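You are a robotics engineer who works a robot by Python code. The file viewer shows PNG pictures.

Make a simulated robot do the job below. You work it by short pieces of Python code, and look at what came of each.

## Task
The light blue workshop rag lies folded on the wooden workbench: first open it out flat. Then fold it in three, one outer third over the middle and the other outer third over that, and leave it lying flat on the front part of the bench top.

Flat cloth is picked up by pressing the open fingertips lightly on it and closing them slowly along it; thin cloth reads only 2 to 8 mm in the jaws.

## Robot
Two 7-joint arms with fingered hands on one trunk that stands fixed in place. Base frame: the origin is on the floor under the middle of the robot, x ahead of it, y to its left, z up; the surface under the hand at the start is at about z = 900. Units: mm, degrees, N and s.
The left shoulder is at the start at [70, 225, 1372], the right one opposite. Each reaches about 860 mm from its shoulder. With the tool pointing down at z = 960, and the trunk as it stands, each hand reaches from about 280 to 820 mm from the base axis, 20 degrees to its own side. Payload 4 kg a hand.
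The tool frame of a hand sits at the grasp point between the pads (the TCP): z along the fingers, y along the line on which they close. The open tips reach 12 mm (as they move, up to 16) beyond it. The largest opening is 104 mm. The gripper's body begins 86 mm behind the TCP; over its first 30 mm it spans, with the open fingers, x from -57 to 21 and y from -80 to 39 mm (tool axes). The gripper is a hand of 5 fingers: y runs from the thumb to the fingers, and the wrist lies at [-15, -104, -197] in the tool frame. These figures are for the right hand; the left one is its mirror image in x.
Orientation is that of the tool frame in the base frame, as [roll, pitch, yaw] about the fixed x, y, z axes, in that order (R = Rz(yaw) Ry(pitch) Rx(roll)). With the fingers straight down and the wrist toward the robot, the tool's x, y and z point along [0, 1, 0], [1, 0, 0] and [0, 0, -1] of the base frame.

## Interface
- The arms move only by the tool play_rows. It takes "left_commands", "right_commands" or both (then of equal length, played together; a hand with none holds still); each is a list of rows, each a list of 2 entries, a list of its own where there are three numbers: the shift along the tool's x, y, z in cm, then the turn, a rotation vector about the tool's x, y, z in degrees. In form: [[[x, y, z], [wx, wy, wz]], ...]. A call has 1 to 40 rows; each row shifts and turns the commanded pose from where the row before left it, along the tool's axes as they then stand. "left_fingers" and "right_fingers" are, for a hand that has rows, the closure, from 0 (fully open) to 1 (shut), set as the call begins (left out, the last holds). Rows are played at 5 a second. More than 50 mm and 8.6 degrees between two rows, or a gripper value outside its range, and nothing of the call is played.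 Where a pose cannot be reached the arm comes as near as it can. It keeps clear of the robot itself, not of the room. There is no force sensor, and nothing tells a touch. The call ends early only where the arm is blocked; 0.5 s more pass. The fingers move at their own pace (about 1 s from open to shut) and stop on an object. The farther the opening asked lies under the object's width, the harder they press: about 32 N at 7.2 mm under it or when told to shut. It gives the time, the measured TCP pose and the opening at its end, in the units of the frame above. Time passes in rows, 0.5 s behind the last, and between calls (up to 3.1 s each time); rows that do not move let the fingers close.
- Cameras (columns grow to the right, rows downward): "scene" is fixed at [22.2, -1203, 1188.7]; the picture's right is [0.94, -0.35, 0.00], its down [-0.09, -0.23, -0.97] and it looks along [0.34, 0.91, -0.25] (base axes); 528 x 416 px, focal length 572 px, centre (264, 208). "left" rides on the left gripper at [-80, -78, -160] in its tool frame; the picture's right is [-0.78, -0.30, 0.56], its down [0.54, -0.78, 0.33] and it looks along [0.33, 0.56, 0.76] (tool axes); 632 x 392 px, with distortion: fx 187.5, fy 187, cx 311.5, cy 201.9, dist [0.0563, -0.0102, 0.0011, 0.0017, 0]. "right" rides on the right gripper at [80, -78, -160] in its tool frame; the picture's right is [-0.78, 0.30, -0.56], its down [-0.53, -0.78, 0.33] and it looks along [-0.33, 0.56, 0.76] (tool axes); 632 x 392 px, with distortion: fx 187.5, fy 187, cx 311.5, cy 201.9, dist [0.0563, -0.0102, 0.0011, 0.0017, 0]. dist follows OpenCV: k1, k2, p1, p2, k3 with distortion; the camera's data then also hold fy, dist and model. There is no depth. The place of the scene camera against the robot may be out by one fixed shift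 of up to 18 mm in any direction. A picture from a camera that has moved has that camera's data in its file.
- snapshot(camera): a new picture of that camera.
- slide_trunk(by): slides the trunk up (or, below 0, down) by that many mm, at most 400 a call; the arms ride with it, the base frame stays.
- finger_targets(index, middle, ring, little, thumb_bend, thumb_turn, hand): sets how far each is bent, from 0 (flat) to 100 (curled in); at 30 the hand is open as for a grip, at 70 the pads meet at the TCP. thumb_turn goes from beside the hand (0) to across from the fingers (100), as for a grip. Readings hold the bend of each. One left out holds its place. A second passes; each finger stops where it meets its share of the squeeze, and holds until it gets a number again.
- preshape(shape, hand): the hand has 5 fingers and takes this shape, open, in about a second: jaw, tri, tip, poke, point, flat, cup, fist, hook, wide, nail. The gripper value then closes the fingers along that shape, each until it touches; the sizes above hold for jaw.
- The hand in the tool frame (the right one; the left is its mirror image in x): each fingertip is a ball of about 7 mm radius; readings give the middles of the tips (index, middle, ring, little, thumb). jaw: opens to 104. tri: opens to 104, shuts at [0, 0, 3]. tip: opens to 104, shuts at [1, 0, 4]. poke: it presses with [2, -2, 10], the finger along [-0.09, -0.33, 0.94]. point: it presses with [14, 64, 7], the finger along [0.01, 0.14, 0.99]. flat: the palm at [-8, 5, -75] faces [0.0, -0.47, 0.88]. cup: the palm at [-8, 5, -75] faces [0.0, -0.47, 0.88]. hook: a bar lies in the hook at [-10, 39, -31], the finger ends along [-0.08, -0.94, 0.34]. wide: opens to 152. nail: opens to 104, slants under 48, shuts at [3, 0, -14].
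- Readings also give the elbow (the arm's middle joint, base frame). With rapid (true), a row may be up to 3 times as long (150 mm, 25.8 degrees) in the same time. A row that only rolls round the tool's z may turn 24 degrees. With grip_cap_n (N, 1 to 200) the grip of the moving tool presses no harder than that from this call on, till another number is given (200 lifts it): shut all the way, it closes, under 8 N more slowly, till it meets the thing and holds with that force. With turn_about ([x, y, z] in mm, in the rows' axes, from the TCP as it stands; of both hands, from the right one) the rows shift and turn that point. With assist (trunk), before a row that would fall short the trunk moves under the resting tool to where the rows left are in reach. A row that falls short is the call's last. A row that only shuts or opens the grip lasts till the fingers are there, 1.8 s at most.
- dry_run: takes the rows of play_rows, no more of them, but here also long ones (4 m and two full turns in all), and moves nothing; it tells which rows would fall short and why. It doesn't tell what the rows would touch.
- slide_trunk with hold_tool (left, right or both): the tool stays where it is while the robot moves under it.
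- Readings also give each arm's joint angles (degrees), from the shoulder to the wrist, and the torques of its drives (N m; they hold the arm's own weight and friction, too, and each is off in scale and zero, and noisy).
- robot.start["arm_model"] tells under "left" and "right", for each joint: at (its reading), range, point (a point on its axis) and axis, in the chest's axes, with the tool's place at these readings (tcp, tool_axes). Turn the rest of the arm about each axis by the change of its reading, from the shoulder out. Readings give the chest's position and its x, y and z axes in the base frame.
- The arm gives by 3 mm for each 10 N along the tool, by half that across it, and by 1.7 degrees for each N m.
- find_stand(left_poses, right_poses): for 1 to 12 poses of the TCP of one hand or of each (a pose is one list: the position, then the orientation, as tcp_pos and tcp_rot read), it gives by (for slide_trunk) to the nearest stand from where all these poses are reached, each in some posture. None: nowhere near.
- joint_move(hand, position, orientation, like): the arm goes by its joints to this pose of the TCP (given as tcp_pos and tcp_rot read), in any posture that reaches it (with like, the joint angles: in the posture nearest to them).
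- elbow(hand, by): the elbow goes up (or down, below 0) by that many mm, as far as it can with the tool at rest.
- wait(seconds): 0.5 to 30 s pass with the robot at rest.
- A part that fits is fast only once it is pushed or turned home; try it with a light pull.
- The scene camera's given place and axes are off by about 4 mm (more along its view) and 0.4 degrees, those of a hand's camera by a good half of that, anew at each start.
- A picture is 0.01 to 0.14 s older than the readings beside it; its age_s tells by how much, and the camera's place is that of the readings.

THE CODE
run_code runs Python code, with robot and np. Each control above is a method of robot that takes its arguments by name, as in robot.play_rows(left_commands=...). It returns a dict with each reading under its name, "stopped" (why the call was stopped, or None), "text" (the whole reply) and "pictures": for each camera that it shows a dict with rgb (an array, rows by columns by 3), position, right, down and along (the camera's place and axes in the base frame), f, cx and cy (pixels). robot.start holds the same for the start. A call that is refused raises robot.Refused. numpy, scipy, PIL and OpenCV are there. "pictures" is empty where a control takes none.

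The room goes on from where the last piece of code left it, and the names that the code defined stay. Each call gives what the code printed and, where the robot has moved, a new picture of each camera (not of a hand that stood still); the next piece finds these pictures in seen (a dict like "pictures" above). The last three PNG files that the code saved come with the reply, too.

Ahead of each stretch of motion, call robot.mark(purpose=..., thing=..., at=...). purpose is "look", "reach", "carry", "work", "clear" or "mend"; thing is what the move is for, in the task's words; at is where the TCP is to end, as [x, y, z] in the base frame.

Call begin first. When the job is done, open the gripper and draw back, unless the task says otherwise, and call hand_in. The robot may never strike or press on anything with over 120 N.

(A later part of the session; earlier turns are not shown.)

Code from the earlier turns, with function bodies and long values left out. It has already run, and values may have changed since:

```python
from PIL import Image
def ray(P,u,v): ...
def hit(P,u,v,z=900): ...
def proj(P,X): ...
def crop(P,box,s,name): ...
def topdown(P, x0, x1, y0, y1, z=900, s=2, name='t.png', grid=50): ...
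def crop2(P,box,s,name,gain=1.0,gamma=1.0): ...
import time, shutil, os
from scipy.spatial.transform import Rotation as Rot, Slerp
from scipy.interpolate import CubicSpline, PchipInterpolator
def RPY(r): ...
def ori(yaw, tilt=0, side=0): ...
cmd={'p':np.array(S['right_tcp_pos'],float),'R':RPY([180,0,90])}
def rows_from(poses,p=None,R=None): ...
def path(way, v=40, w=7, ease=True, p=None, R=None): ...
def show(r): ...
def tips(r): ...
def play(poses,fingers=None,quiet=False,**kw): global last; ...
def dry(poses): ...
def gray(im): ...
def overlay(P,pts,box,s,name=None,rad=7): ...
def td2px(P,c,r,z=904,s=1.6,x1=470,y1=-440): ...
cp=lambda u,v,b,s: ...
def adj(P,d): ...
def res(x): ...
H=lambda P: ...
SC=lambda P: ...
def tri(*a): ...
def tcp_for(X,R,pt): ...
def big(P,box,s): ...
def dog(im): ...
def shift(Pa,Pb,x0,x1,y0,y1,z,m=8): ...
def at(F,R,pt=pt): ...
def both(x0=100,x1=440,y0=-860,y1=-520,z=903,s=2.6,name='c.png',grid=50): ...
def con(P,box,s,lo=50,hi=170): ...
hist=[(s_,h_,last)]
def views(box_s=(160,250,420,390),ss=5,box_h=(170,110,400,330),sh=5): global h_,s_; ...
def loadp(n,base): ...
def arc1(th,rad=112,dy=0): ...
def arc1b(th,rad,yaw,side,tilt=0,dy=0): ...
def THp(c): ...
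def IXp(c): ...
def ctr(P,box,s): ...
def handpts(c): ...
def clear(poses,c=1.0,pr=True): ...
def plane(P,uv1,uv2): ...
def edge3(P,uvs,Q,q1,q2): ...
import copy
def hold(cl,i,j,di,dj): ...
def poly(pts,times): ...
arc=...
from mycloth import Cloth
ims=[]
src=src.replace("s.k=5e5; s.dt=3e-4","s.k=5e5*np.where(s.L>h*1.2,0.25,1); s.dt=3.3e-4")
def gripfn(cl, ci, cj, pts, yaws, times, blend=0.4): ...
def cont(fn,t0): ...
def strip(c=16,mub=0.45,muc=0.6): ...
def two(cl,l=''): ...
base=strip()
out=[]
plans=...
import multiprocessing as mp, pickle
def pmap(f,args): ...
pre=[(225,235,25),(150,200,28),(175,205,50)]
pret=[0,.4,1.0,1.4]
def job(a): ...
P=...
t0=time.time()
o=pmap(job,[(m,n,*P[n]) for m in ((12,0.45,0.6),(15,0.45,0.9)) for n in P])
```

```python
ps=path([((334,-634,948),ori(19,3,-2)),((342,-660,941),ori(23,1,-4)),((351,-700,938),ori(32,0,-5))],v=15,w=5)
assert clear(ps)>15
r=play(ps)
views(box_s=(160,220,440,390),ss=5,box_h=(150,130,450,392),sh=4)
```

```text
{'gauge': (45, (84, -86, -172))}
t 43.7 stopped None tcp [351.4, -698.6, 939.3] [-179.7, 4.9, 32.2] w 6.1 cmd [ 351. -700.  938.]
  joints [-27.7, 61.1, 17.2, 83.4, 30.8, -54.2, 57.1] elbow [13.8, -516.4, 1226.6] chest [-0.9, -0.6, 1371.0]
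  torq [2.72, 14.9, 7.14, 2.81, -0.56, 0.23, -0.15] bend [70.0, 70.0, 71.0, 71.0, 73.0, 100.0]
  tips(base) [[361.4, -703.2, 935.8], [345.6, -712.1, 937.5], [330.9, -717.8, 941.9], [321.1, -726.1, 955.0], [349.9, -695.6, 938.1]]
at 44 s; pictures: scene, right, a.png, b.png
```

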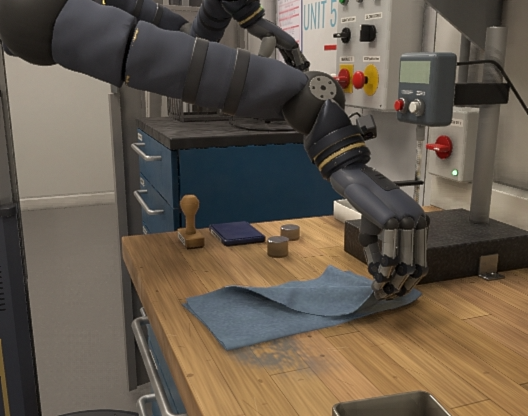

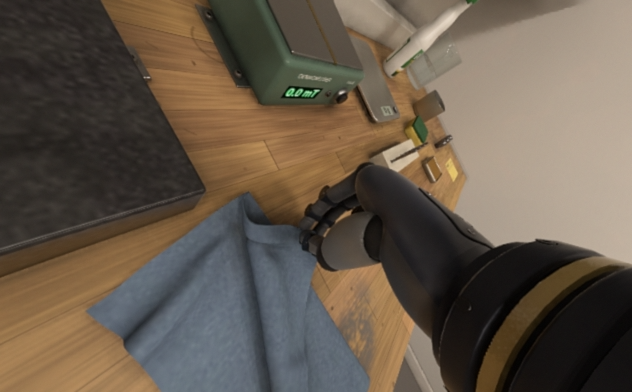

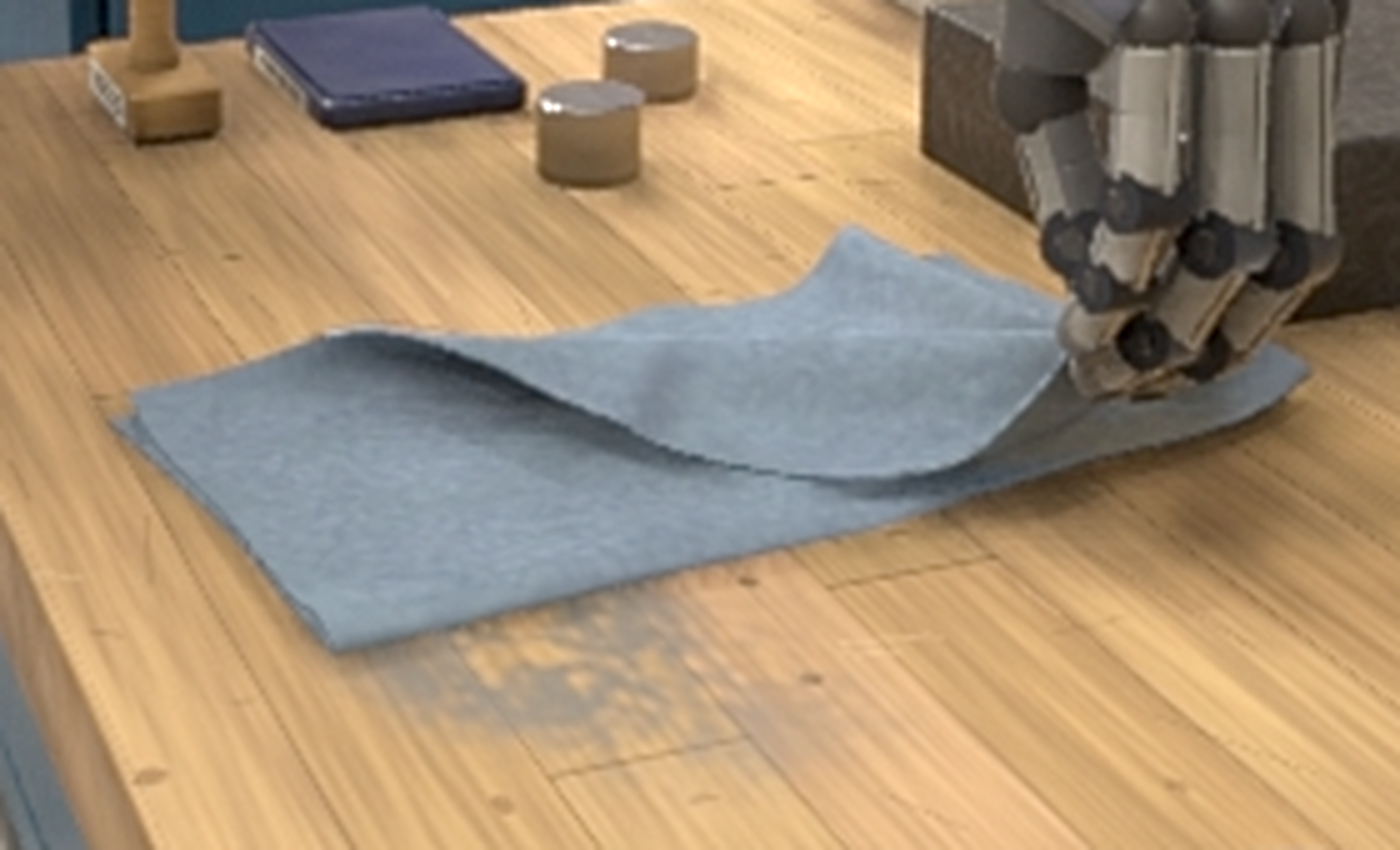

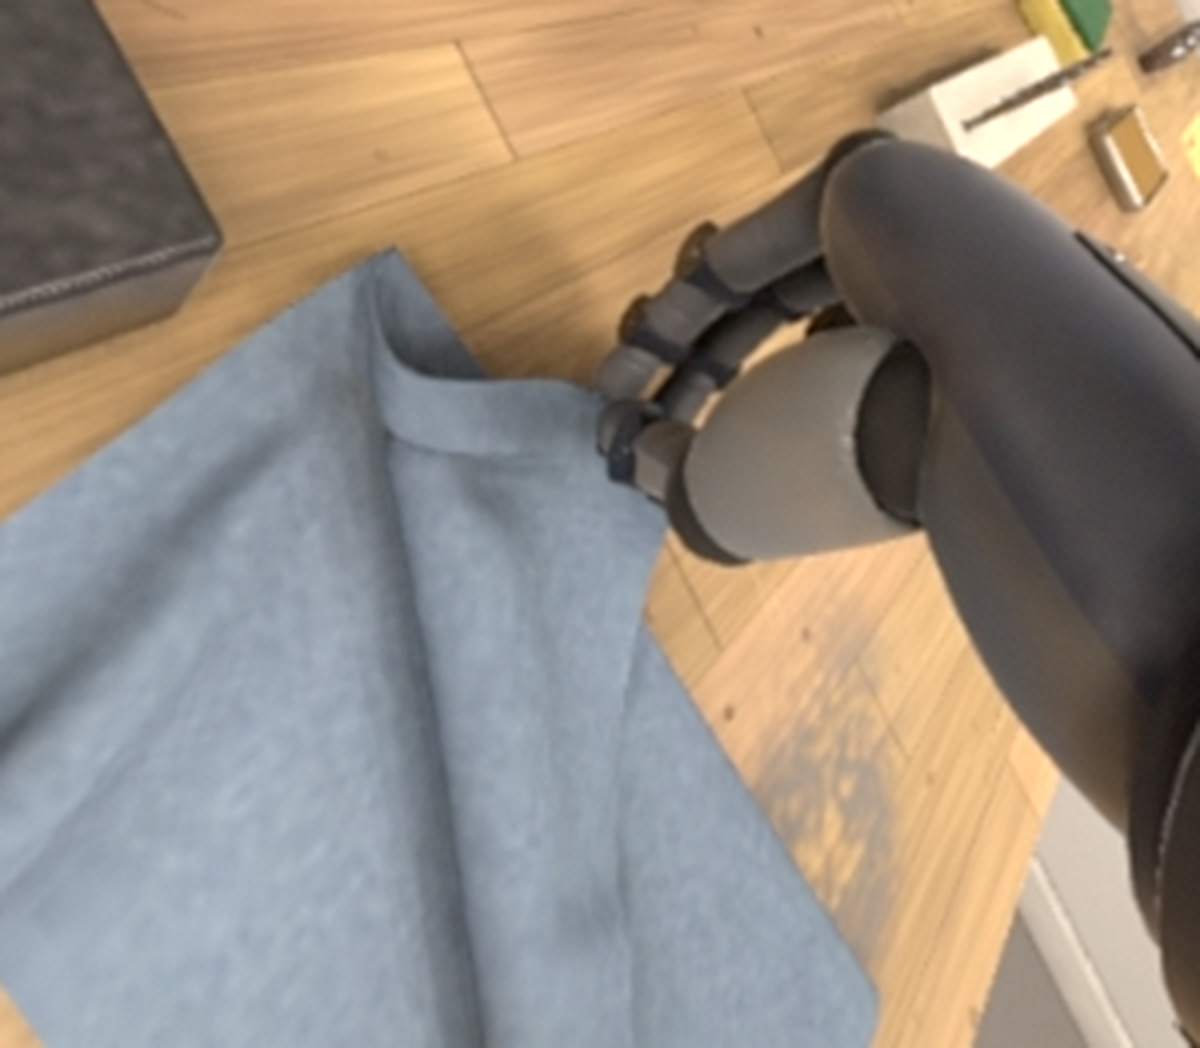

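```python
ps=path([((356,-722,933),ori(39,0,-5)),((363,-745,929),ori(46,0,-5))],v=12,w=5)
assert clear(ps)>15
r=play(ps)
views(box_s=(160,220,460,390),ss=5,box_h=(100,130,450,392),sh=4)
```

```text
{'gauge': (53, (84, -86, -172))}
t 45.7 stopped None tcp [361.6, -743.7, 927.9] [179.7, 4.8, 46.1] w 6.1 cmd [ 363. -745.  929.]
  joints [-22.7, 66.5, 9.0, 68.1, 48.8, -36.3, 33.3] elbow [40.4, -527.1, 1245.1] chest [-1.0, -0.5, 1371.1]
  torq [3.44, 17.51, 6.82, 1.76, -0.25, 0.47, -0.17] bend [70.0, 70.0, 71.0, 71.0, 73.0, 100.0]
  tips(base) [[372.5, -745.8, 924.5], [359.3, -758.2, 926.1], [346.3, -767.2, 930.5], [338.7, -777.6, 943.6], [359.4, -741.2, 926.7]]
at 46 s; pictures: scene, right, a.png, b.png
```

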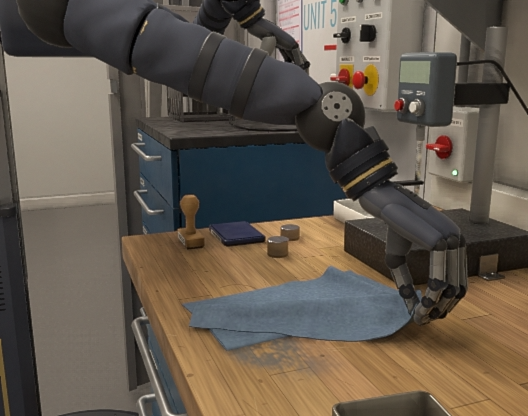

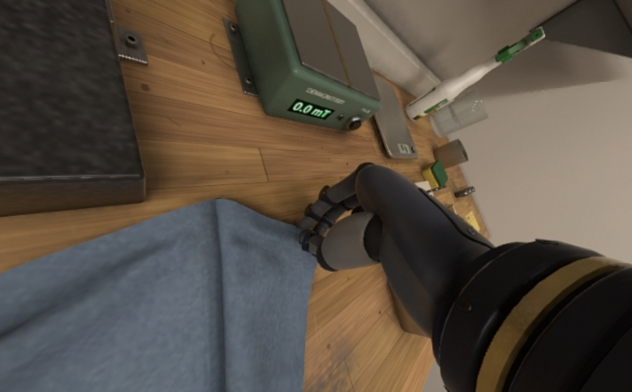

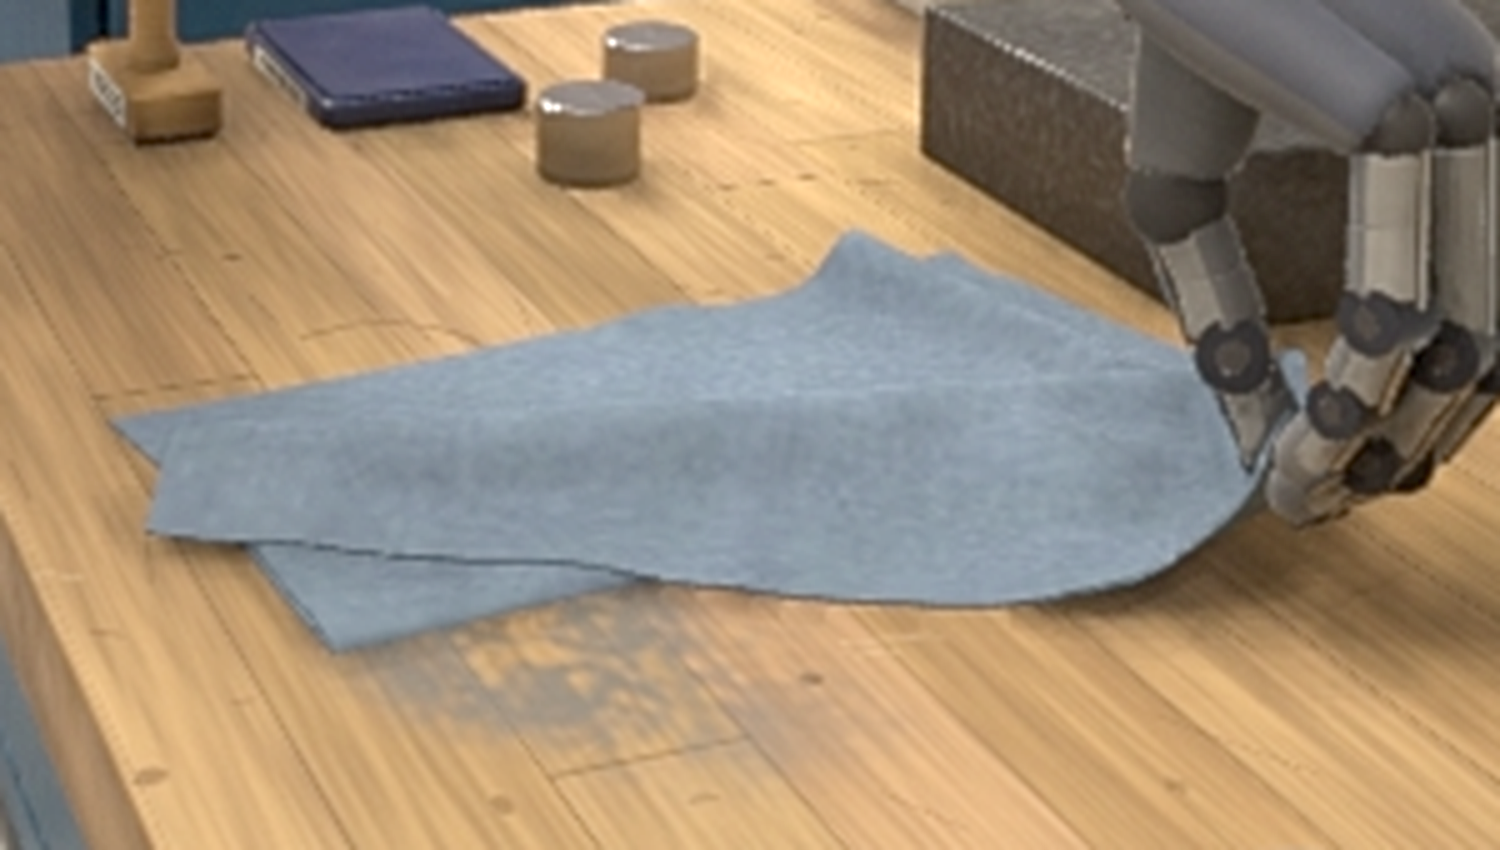

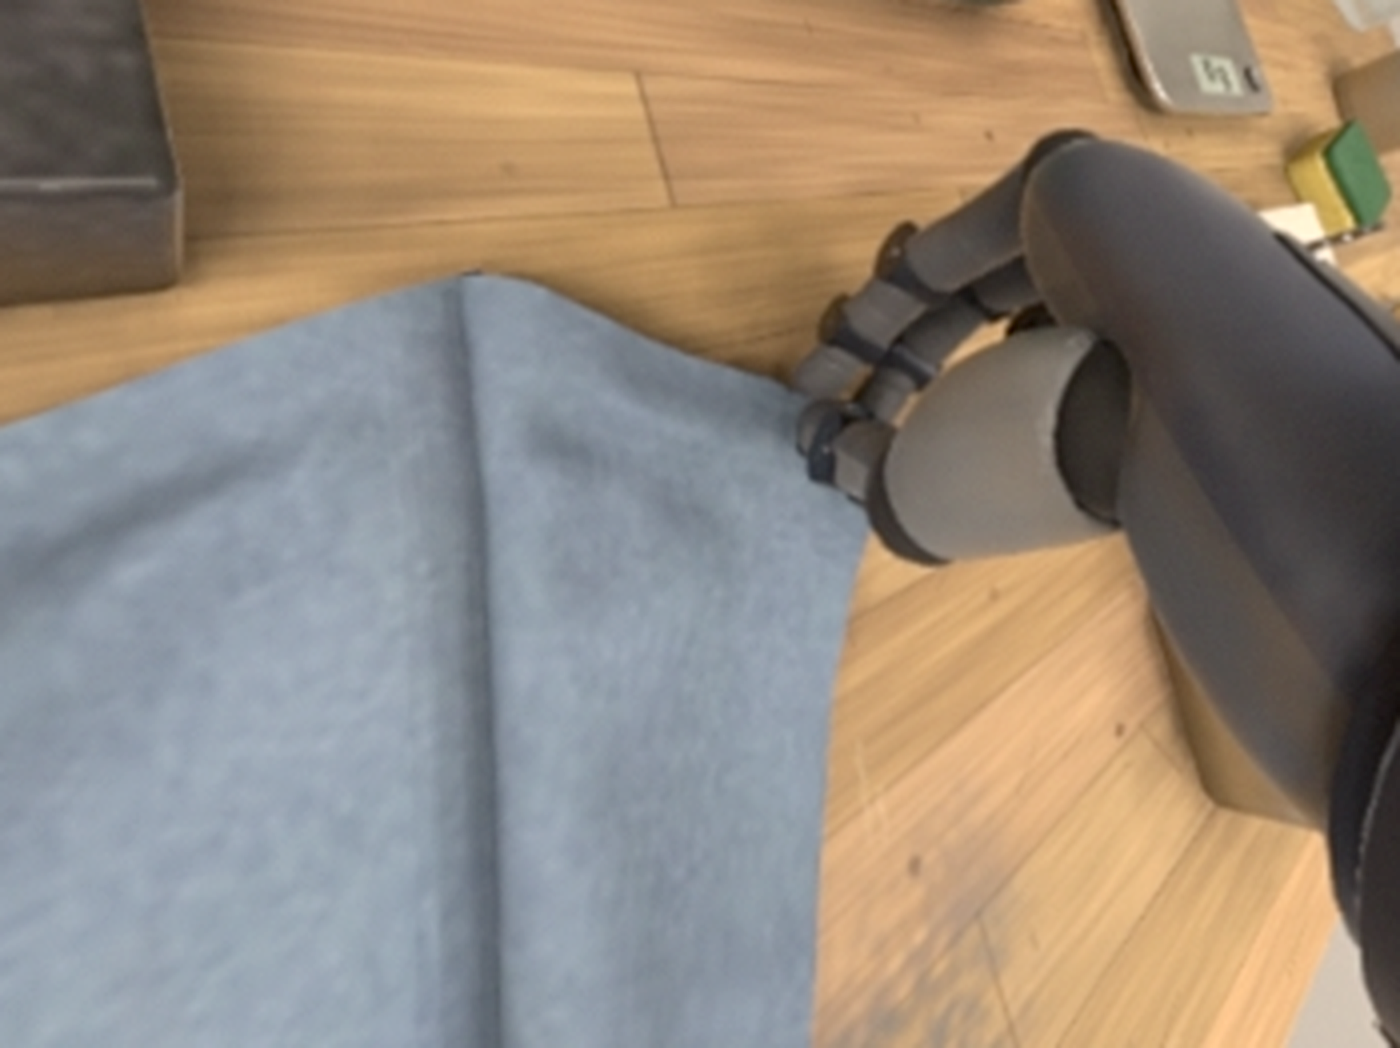

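```python
ps=path([((380,-768,925),ori(51,3,-6)),((401,-783,921),ori(57,6,-7)),((420,-789,918),ori(62,8,-8))],v=11,w=5)
assert clear(ps)>15
dry(ps)
r=play(ps)
views(box_s=(160,230,520,410),ss=4,box_h=(80,130,450,392),sh=4)
```

```text
{'demag': (57, (6, 33.5, -29))}
every row is in reach
right fingertips at the last pose, as now bent (base frame): [[431.0, -787.0, 915.0], [422.0, -801.0, 917.0], [411.0, -814.0, 922.0], [405.0, -825.0, 936.0], [416.0, -786.0, 916.0]]
t 48.0 stopped None tcp [420.8, -787.2, 917.1] [172.1, 7.8, 61.0] w 6.1 cmd [ 420. -789.  918.]
  joints [5.4, 60.7, -4.6, 42.6, 75.2, -24.7, -20.1] elbow [103.7, -515.5, 1211.9] chest [-0.8, -0.6, 1371.1]
  torq [5.94, 19.04, 4.79, 2.46, 0.07, 0.82, -0.14] bend [70.0, 70.0, 71.0, 71.0, 73.0, 100.0]
  tips(base) [[432.1, -786.6, 914.7], [422.6, -801.9, 917.1], [412.1, -813.6, 921.9], [406.4, -824.2, 935.7], [418.2, -785.5, 915.4]]
at 48 s; pictures: scene, right, a.png, b.png
```

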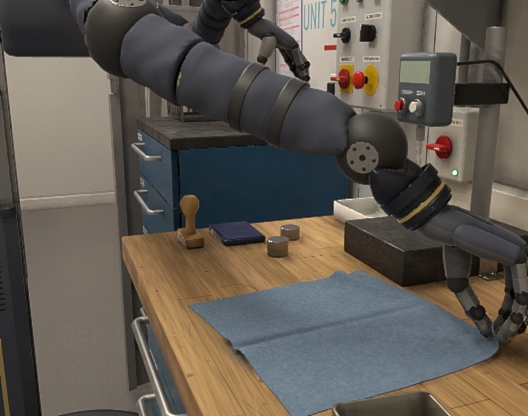

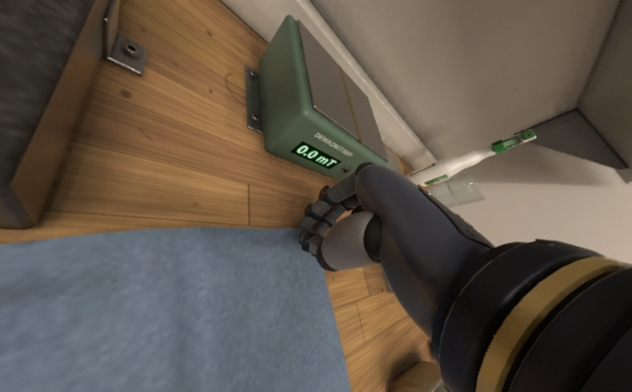

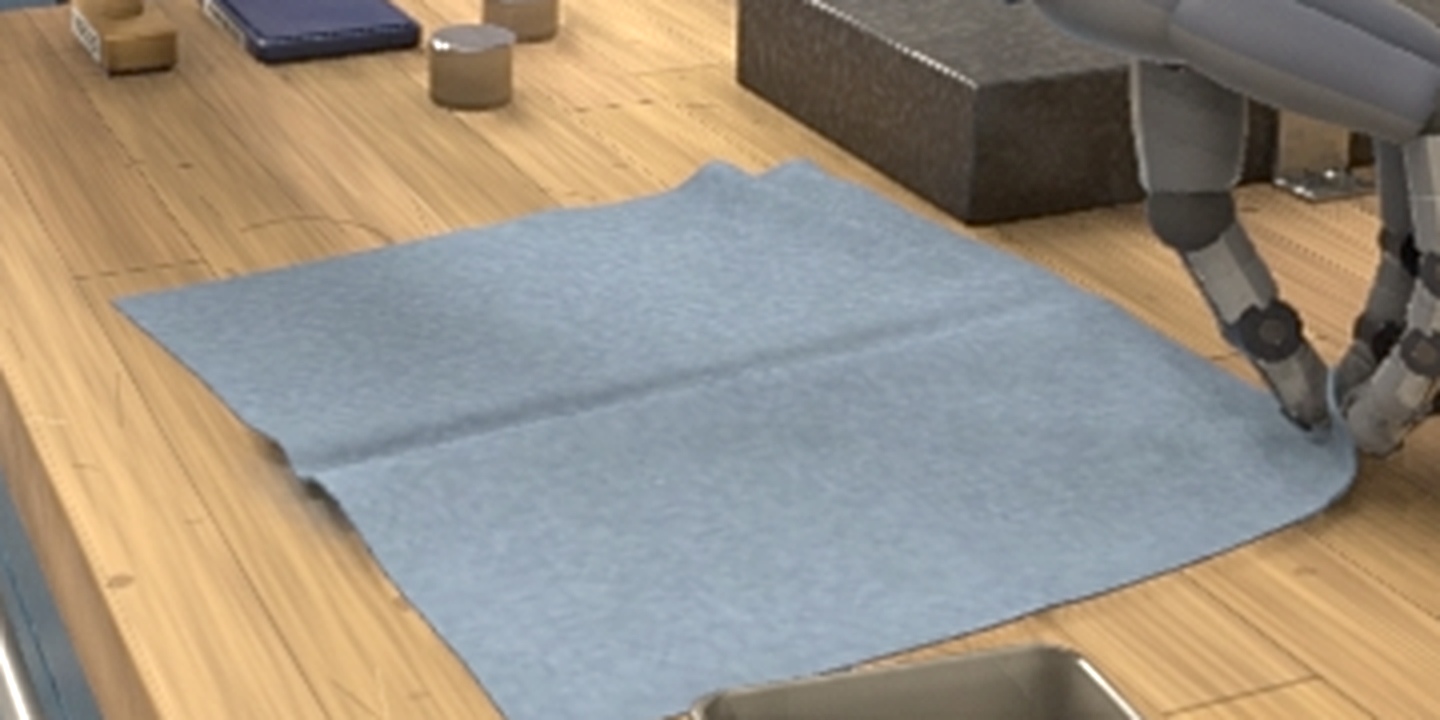

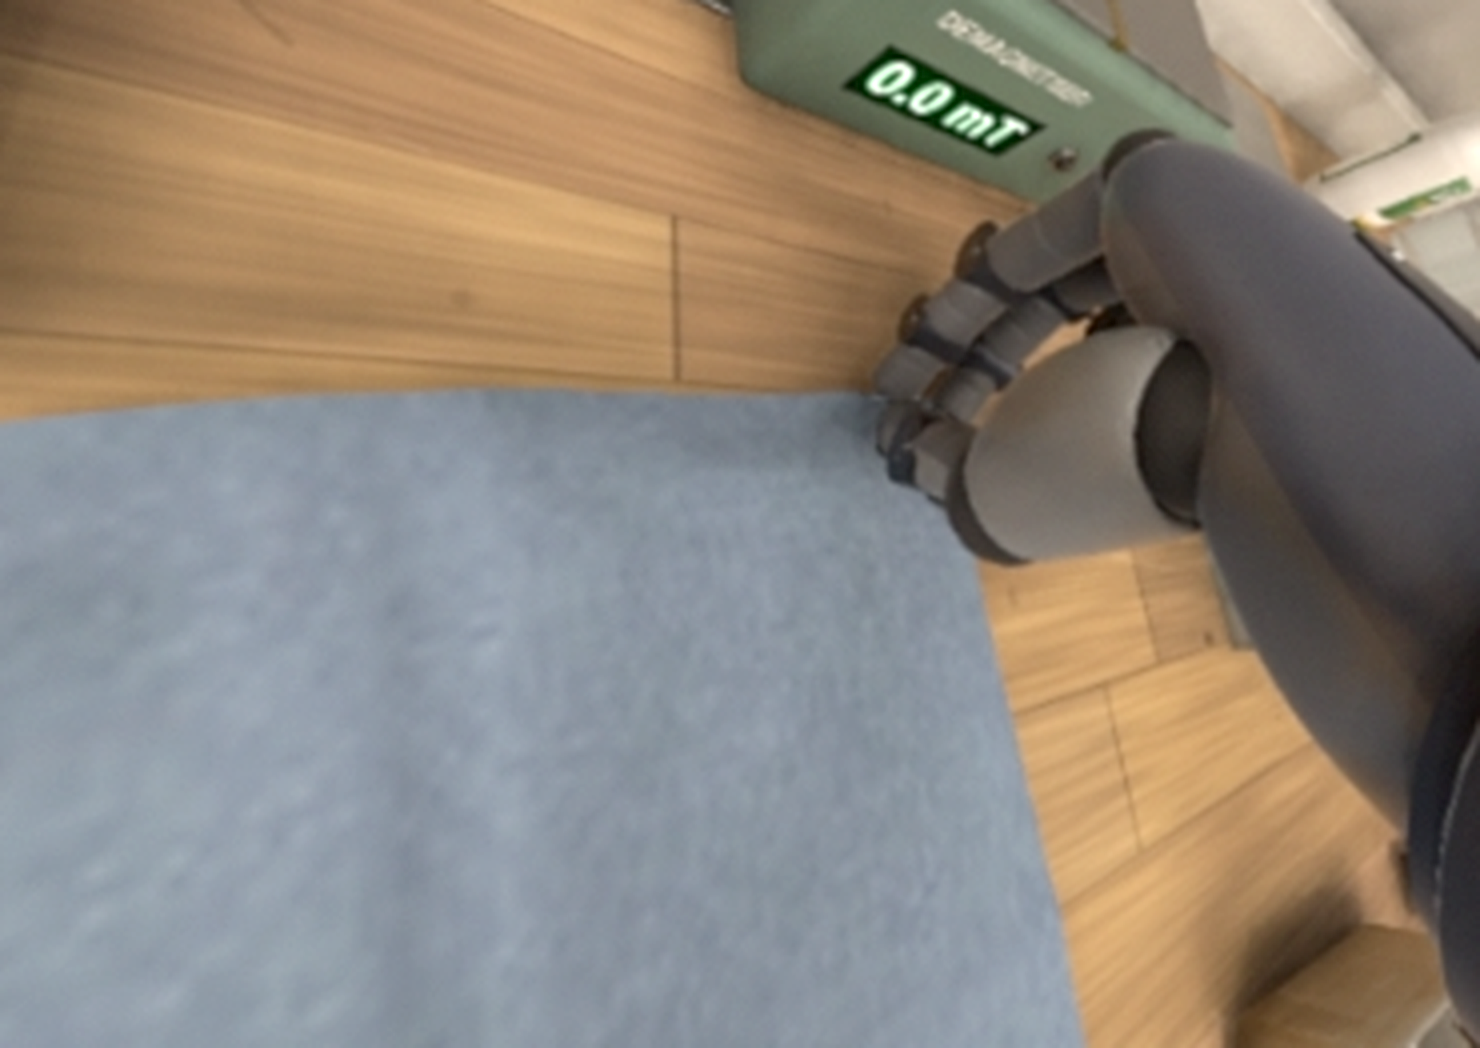

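```python
both(x0=100,x1=470,y0=-880,y1=-510,z=903,s=2.4)
bs=(160,230)
for n,uv in dict(D=(112,300),Mp=(298,476),A=(802,160),wave=(715,162),M=(1095,293),e=(508,720)).items(): print(n,hit(s_,*cp(*uv,bs,4),903).round(1))
Image.fromarray(np.vstack([big(s_,(180,290,320,416),8)[:700],big(s_,(280,255,420,300),8)])).save('a.png')
```

```text
D [ 150.6 -585.4  903. ]
Mp [ 169.3 -707.5  903. ]
A [ 402.3 -553.3  903. ]
wave [ 373.1 -544.5  903. ]
M [ 427.  -683.7  903. ]
e [ 178.  -822.1  903. ]
at 48 s; pictures: c.png, a.png
```

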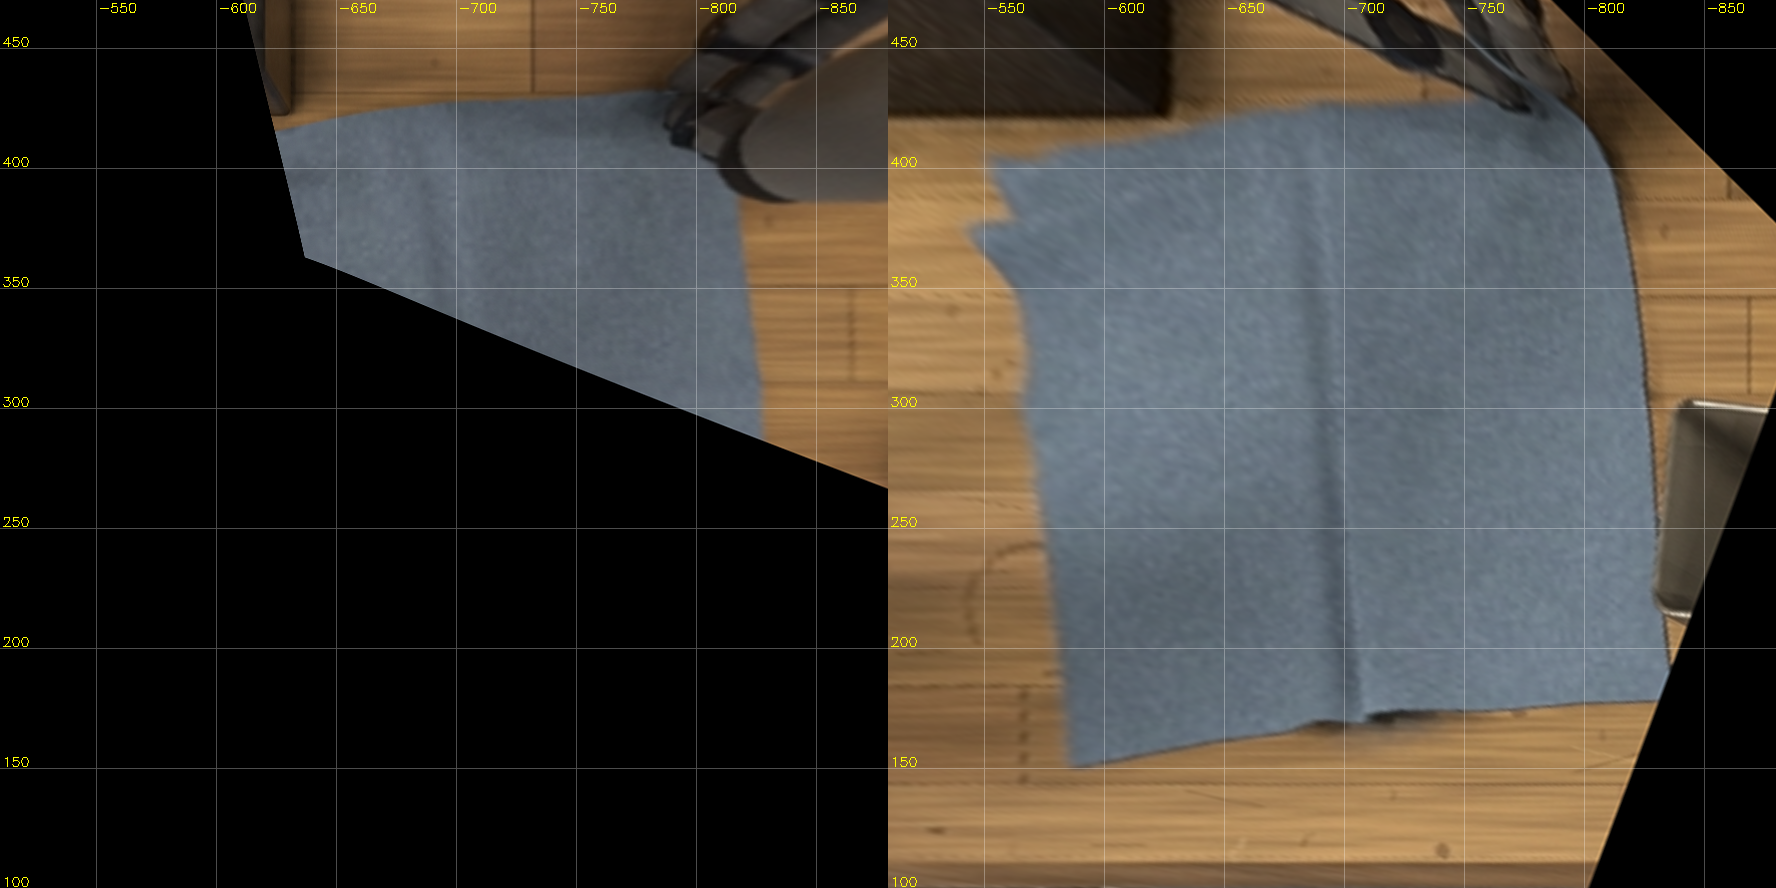

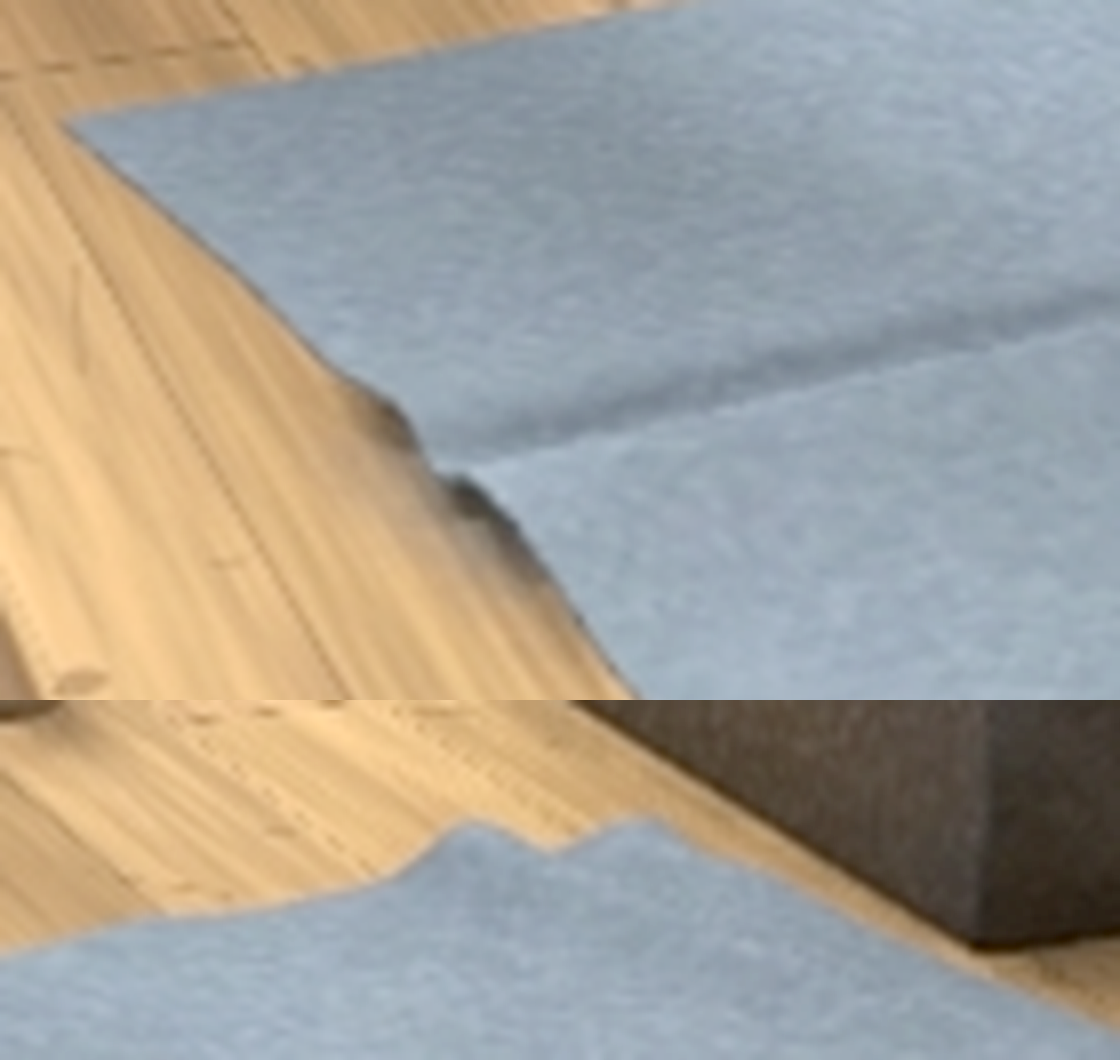

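```python
c0=cmd['p'].copy(); Rr=cmd['R']; ey=Rr.apply([0,1,0]); ey[2]=0; ey/=np.linalg.norm(ey)
robot.mark(purpose="clear",thing="opened rag",at=(c0+ey*14).round().tolist())
r=play([(c0+ey*5+[0,0,-1],Rr),(c0+ey*10+[0,0,-1],Rr),(c0+ey*13+[0,0,-1],Rr)],fingers=0.70)
views(box_s=(420,280,528,380),ss=9,box_h=(240,170,370,300),sh=8)
```

```text
t 49.1 stopped None tcp [431.6, -793.9, 915.4] [172.0, 7.7, 60.8] w 30.8 cmd [ 431.5 -795.1  917. ]
  joints [12.3, 58.8, -5.5, 36.5, 76.5, -26.0, -26.8] elbow [125.9, -504.7, 1208.3] chest [-0.9, -0.5, 1371.1]
  torq [6.25, 18.79, 4.03, 3.07, 0.09, 0.81, -0.14] bend [58.0, 58.0, 58.0, 58.0, 58.0, 100.0]
  tips(base) [[455.5, -800.5, 913.3], [445.2, -814.6, 915.8], [437.8, -829.0, 922.3], [432.1, -840.7, 935.8], [411.3, -783.6, 909.2]]
at 49 s; pictures: scene, right, a.png, b.png
```

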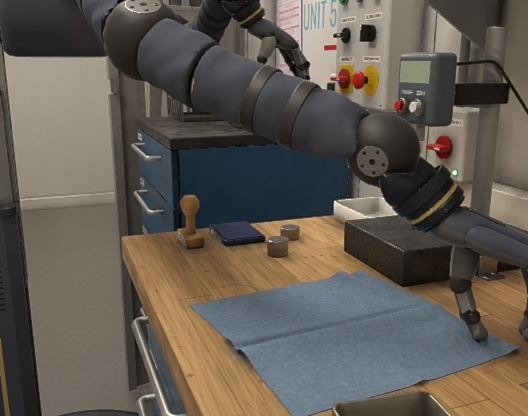

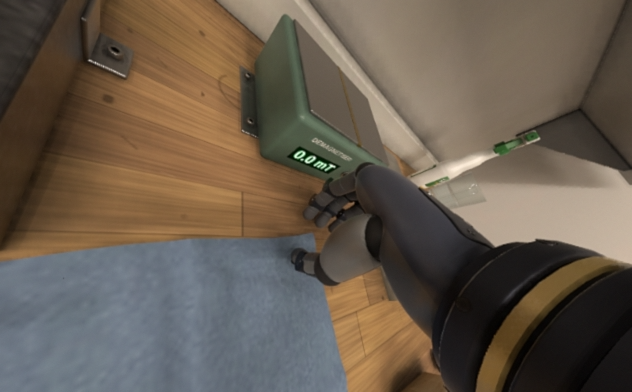

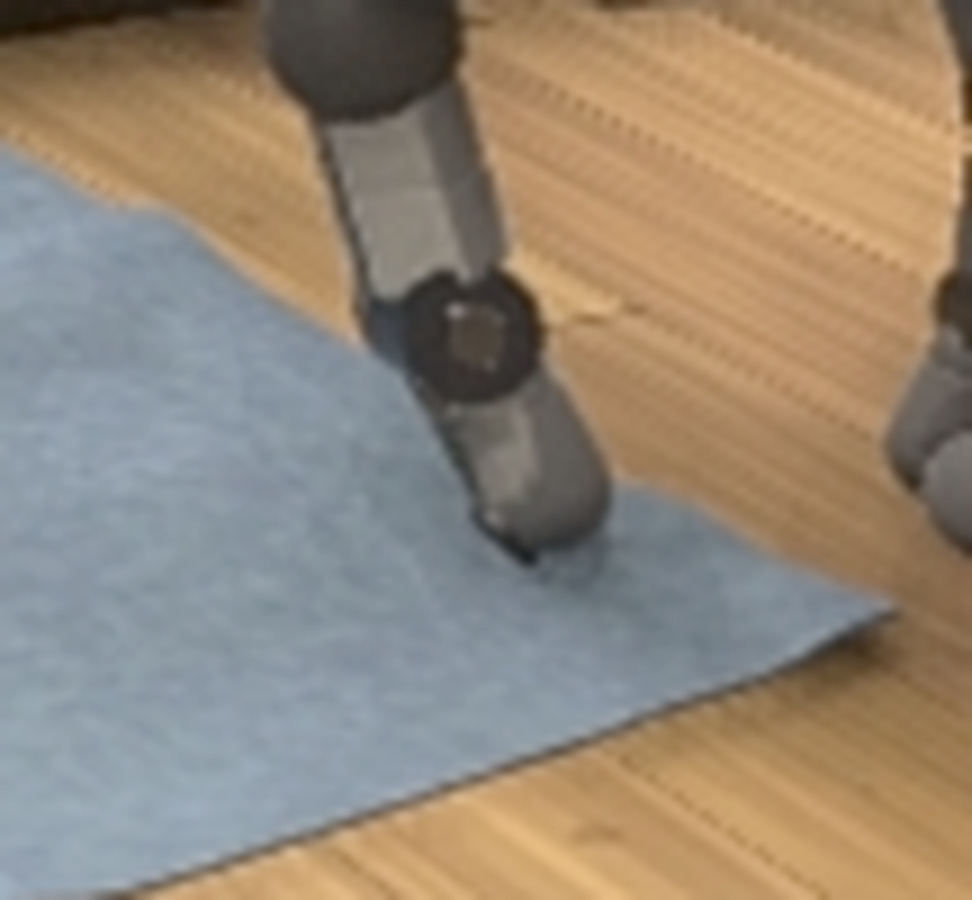

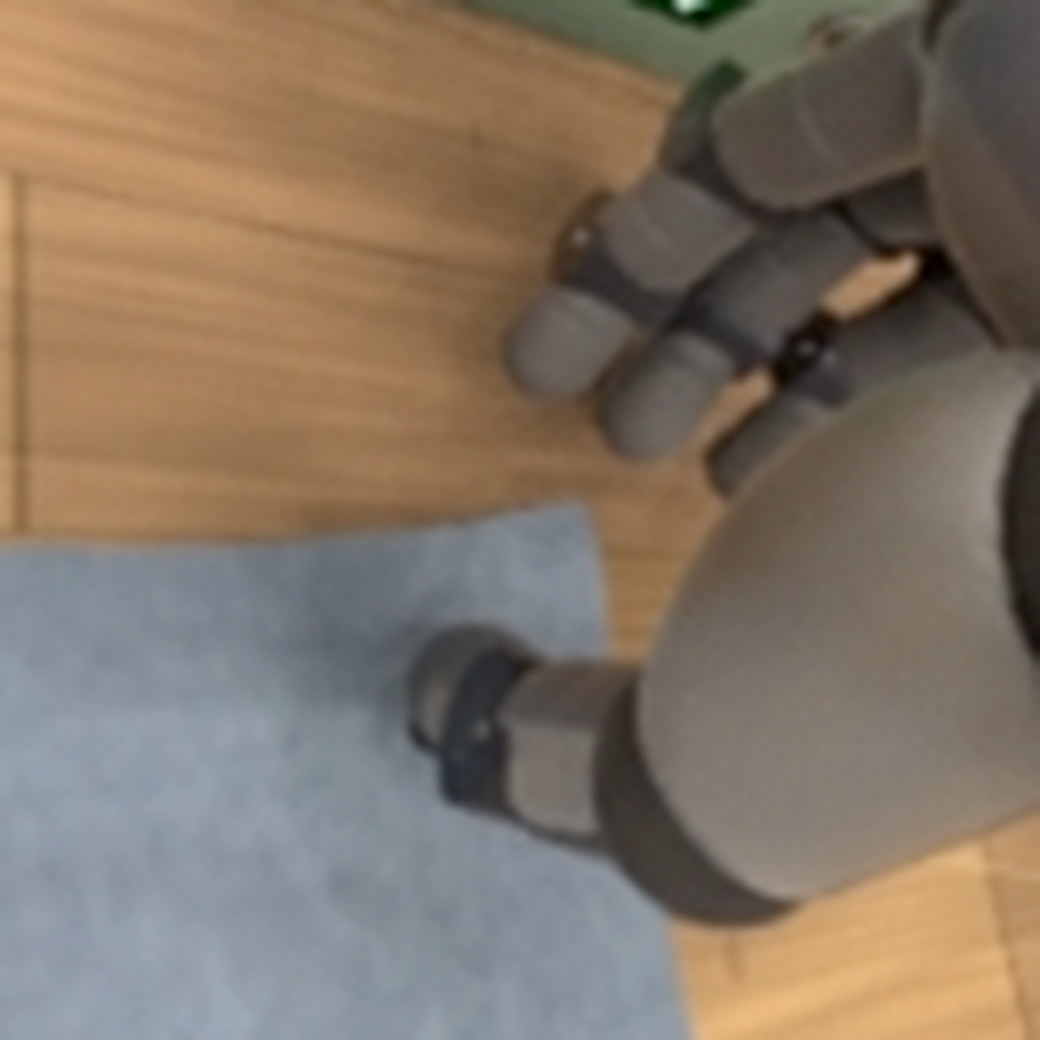

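```python
def job2(a):
    (c,mub,muc),name,pts,ts=a
    cl=Cloth(21,21,c=c,mub=mub,muc=muc); T=[0]+ts
    fn=gripfn(cl,0,20,pts,list(np.linspace(10,90,len(pts))),T,blend=0.5)
    tm=ts[len(ts)-3]; cl.run(tm,fn); a1=cl.draw(box=(-30,300,-30,290),sc=0.75,label=f'{name} c{c} {mub} {muc}')
    cl.run(T[-1]-tm+0.1,cont(fn,tm)); cl.run(0.3); print(name,c,cl.x[20].round(),cl.x[0].round(),cl.x[-1].round(),flush=True)
    return np.vstack([a1,cl.draw(box=(-30,300,-30,290),sc=0.75,label=f'{cl.x[20].round()} {cl.x[0].round()}')])
P={'A':([(35,228,22),(75,195,28),(120,190,28),(152,210,24),(160,232,18),(158,247,12)],[.5,1,1.5,2,2.4,2.8]),
   'B':([(35,235,22),(75,215,28),(115,212,28),(142,225,24),(154,238,18),(158,247,12)],[.5,1,1.5,2,2.4,2.8]),
   'C':([(35,225,22),(80,185,28),(135,178,28),(170,200,24),(172,228,18),(158,247,12)],[.5,1,1.5,2,2.4,2.8])}
t0=time.time()
o=pmap(job2,[(m,n,*P[n]) for m in ((12,0.35,0.6),(15,0.45,0.9)) for n in P]); print(time.time()-t0,[x for x in o if isinstance(x,str)])
Image.fromarray(np.hstack(o)).save('a.png')
```

```text
A 12 [156. 259.   3.] [155.  -1.   4.] [260. 260.   1.]
B 12 [161. 256.   3.] [145.  -4.   3.] [260. 260.   1.]
C 12 [169. 256.   3.] [154.  -3.   3.] [260. 260.   1.]
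A 15 [162. 254.   3.] [139.  -6.   3.] [260. 260.   1.]
B 15 [162. 254.   3.] [136.  -6.   3.] [260. 260.   1.]
C 15 [157. 259.   3.] [155.  -1.   3.] [260. 260.   1.]
43.21730399131775 []
at 49 s; pictures: a.png
```

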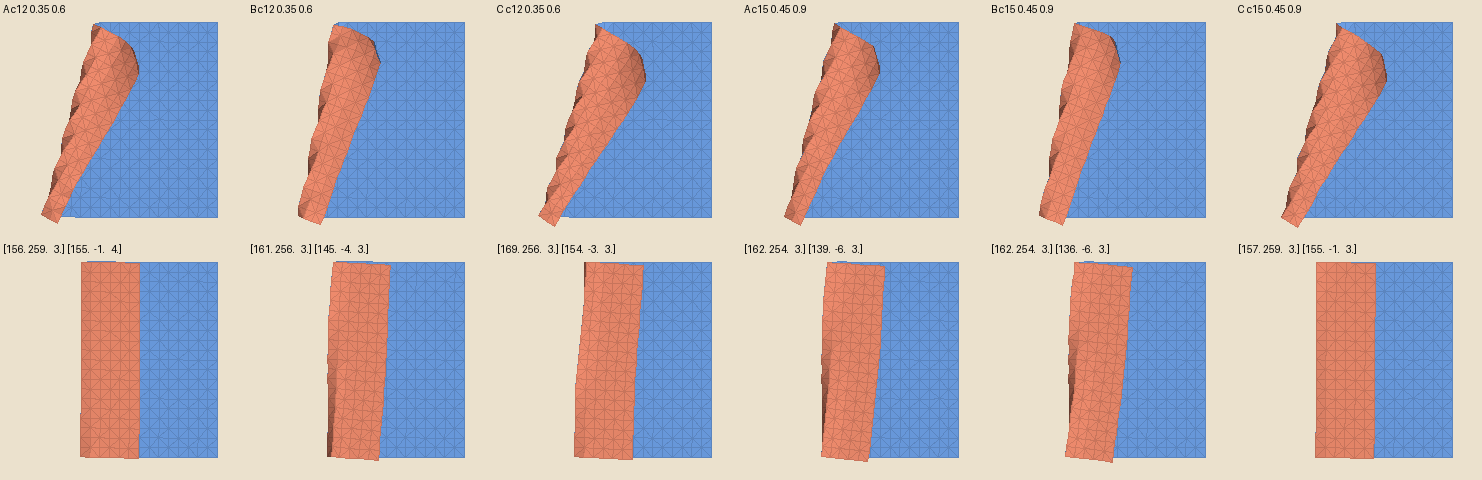

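```python
print('B',tri((h_,cp(583,503,(240,170),8)),(s_,cp(900,610,(420,280),9))))
c0=cmd['p'].copy()
R5=ori(66,3,-15)
p8=np.array([414,-789,962.])
robot.mark(purpose="clear",thing="opened rag",at=p8.tolist())
ps=path([(c0+[-2,1,14],ori(62,7,-10)),(p8,R5)],v=16,w=4)
assert clear(ps,0.7)>15
r=play(ps,fingers=0.73,quiet=True)
r=robot.wait(seconds=2); last=r; show(r)
views(box_s=(160,230,528,416),ss=4,box_h=(80,130,450,392),sh=4); both(x0=100,x1=470,y0=-880,y1=-510,z=903,s=2.4)
```

```text
B (array([ 436.1, -809.7,  905.2]), [0.1, 0.1])
{'demag': (32, (6, 49.1, -29))}
t 52.5 stopped None tcp [413.9, -788.5, 961.3] [176.9, 15.2, 65.2] w 28.3 cmd [ 414. -789.  962.]
  joints [-0.3, 69.7, -8.8, 53.9, 65.6, -29.6, -4.7] elbow [88.5, -535.0, 1255.9] chest [0.9, -0.1, 1370.6]
  torq [5.89, 19.8, 6.1, 1.2, -0.02, 0.74, -0.17] bend [59.0, 59.0, 59.0, 59.0, 59.0, 100.0]
  tips(base) [[435.8, -792.7, 956.7], [427.8, -808.5, 962.0], [421.7, -822.2, 969.1], [418.3, -832.5, 985.3], [394.3, -780.4, 957.7]]
at 52 s; pictures: scene, right, a.png, b.png, c.png
```

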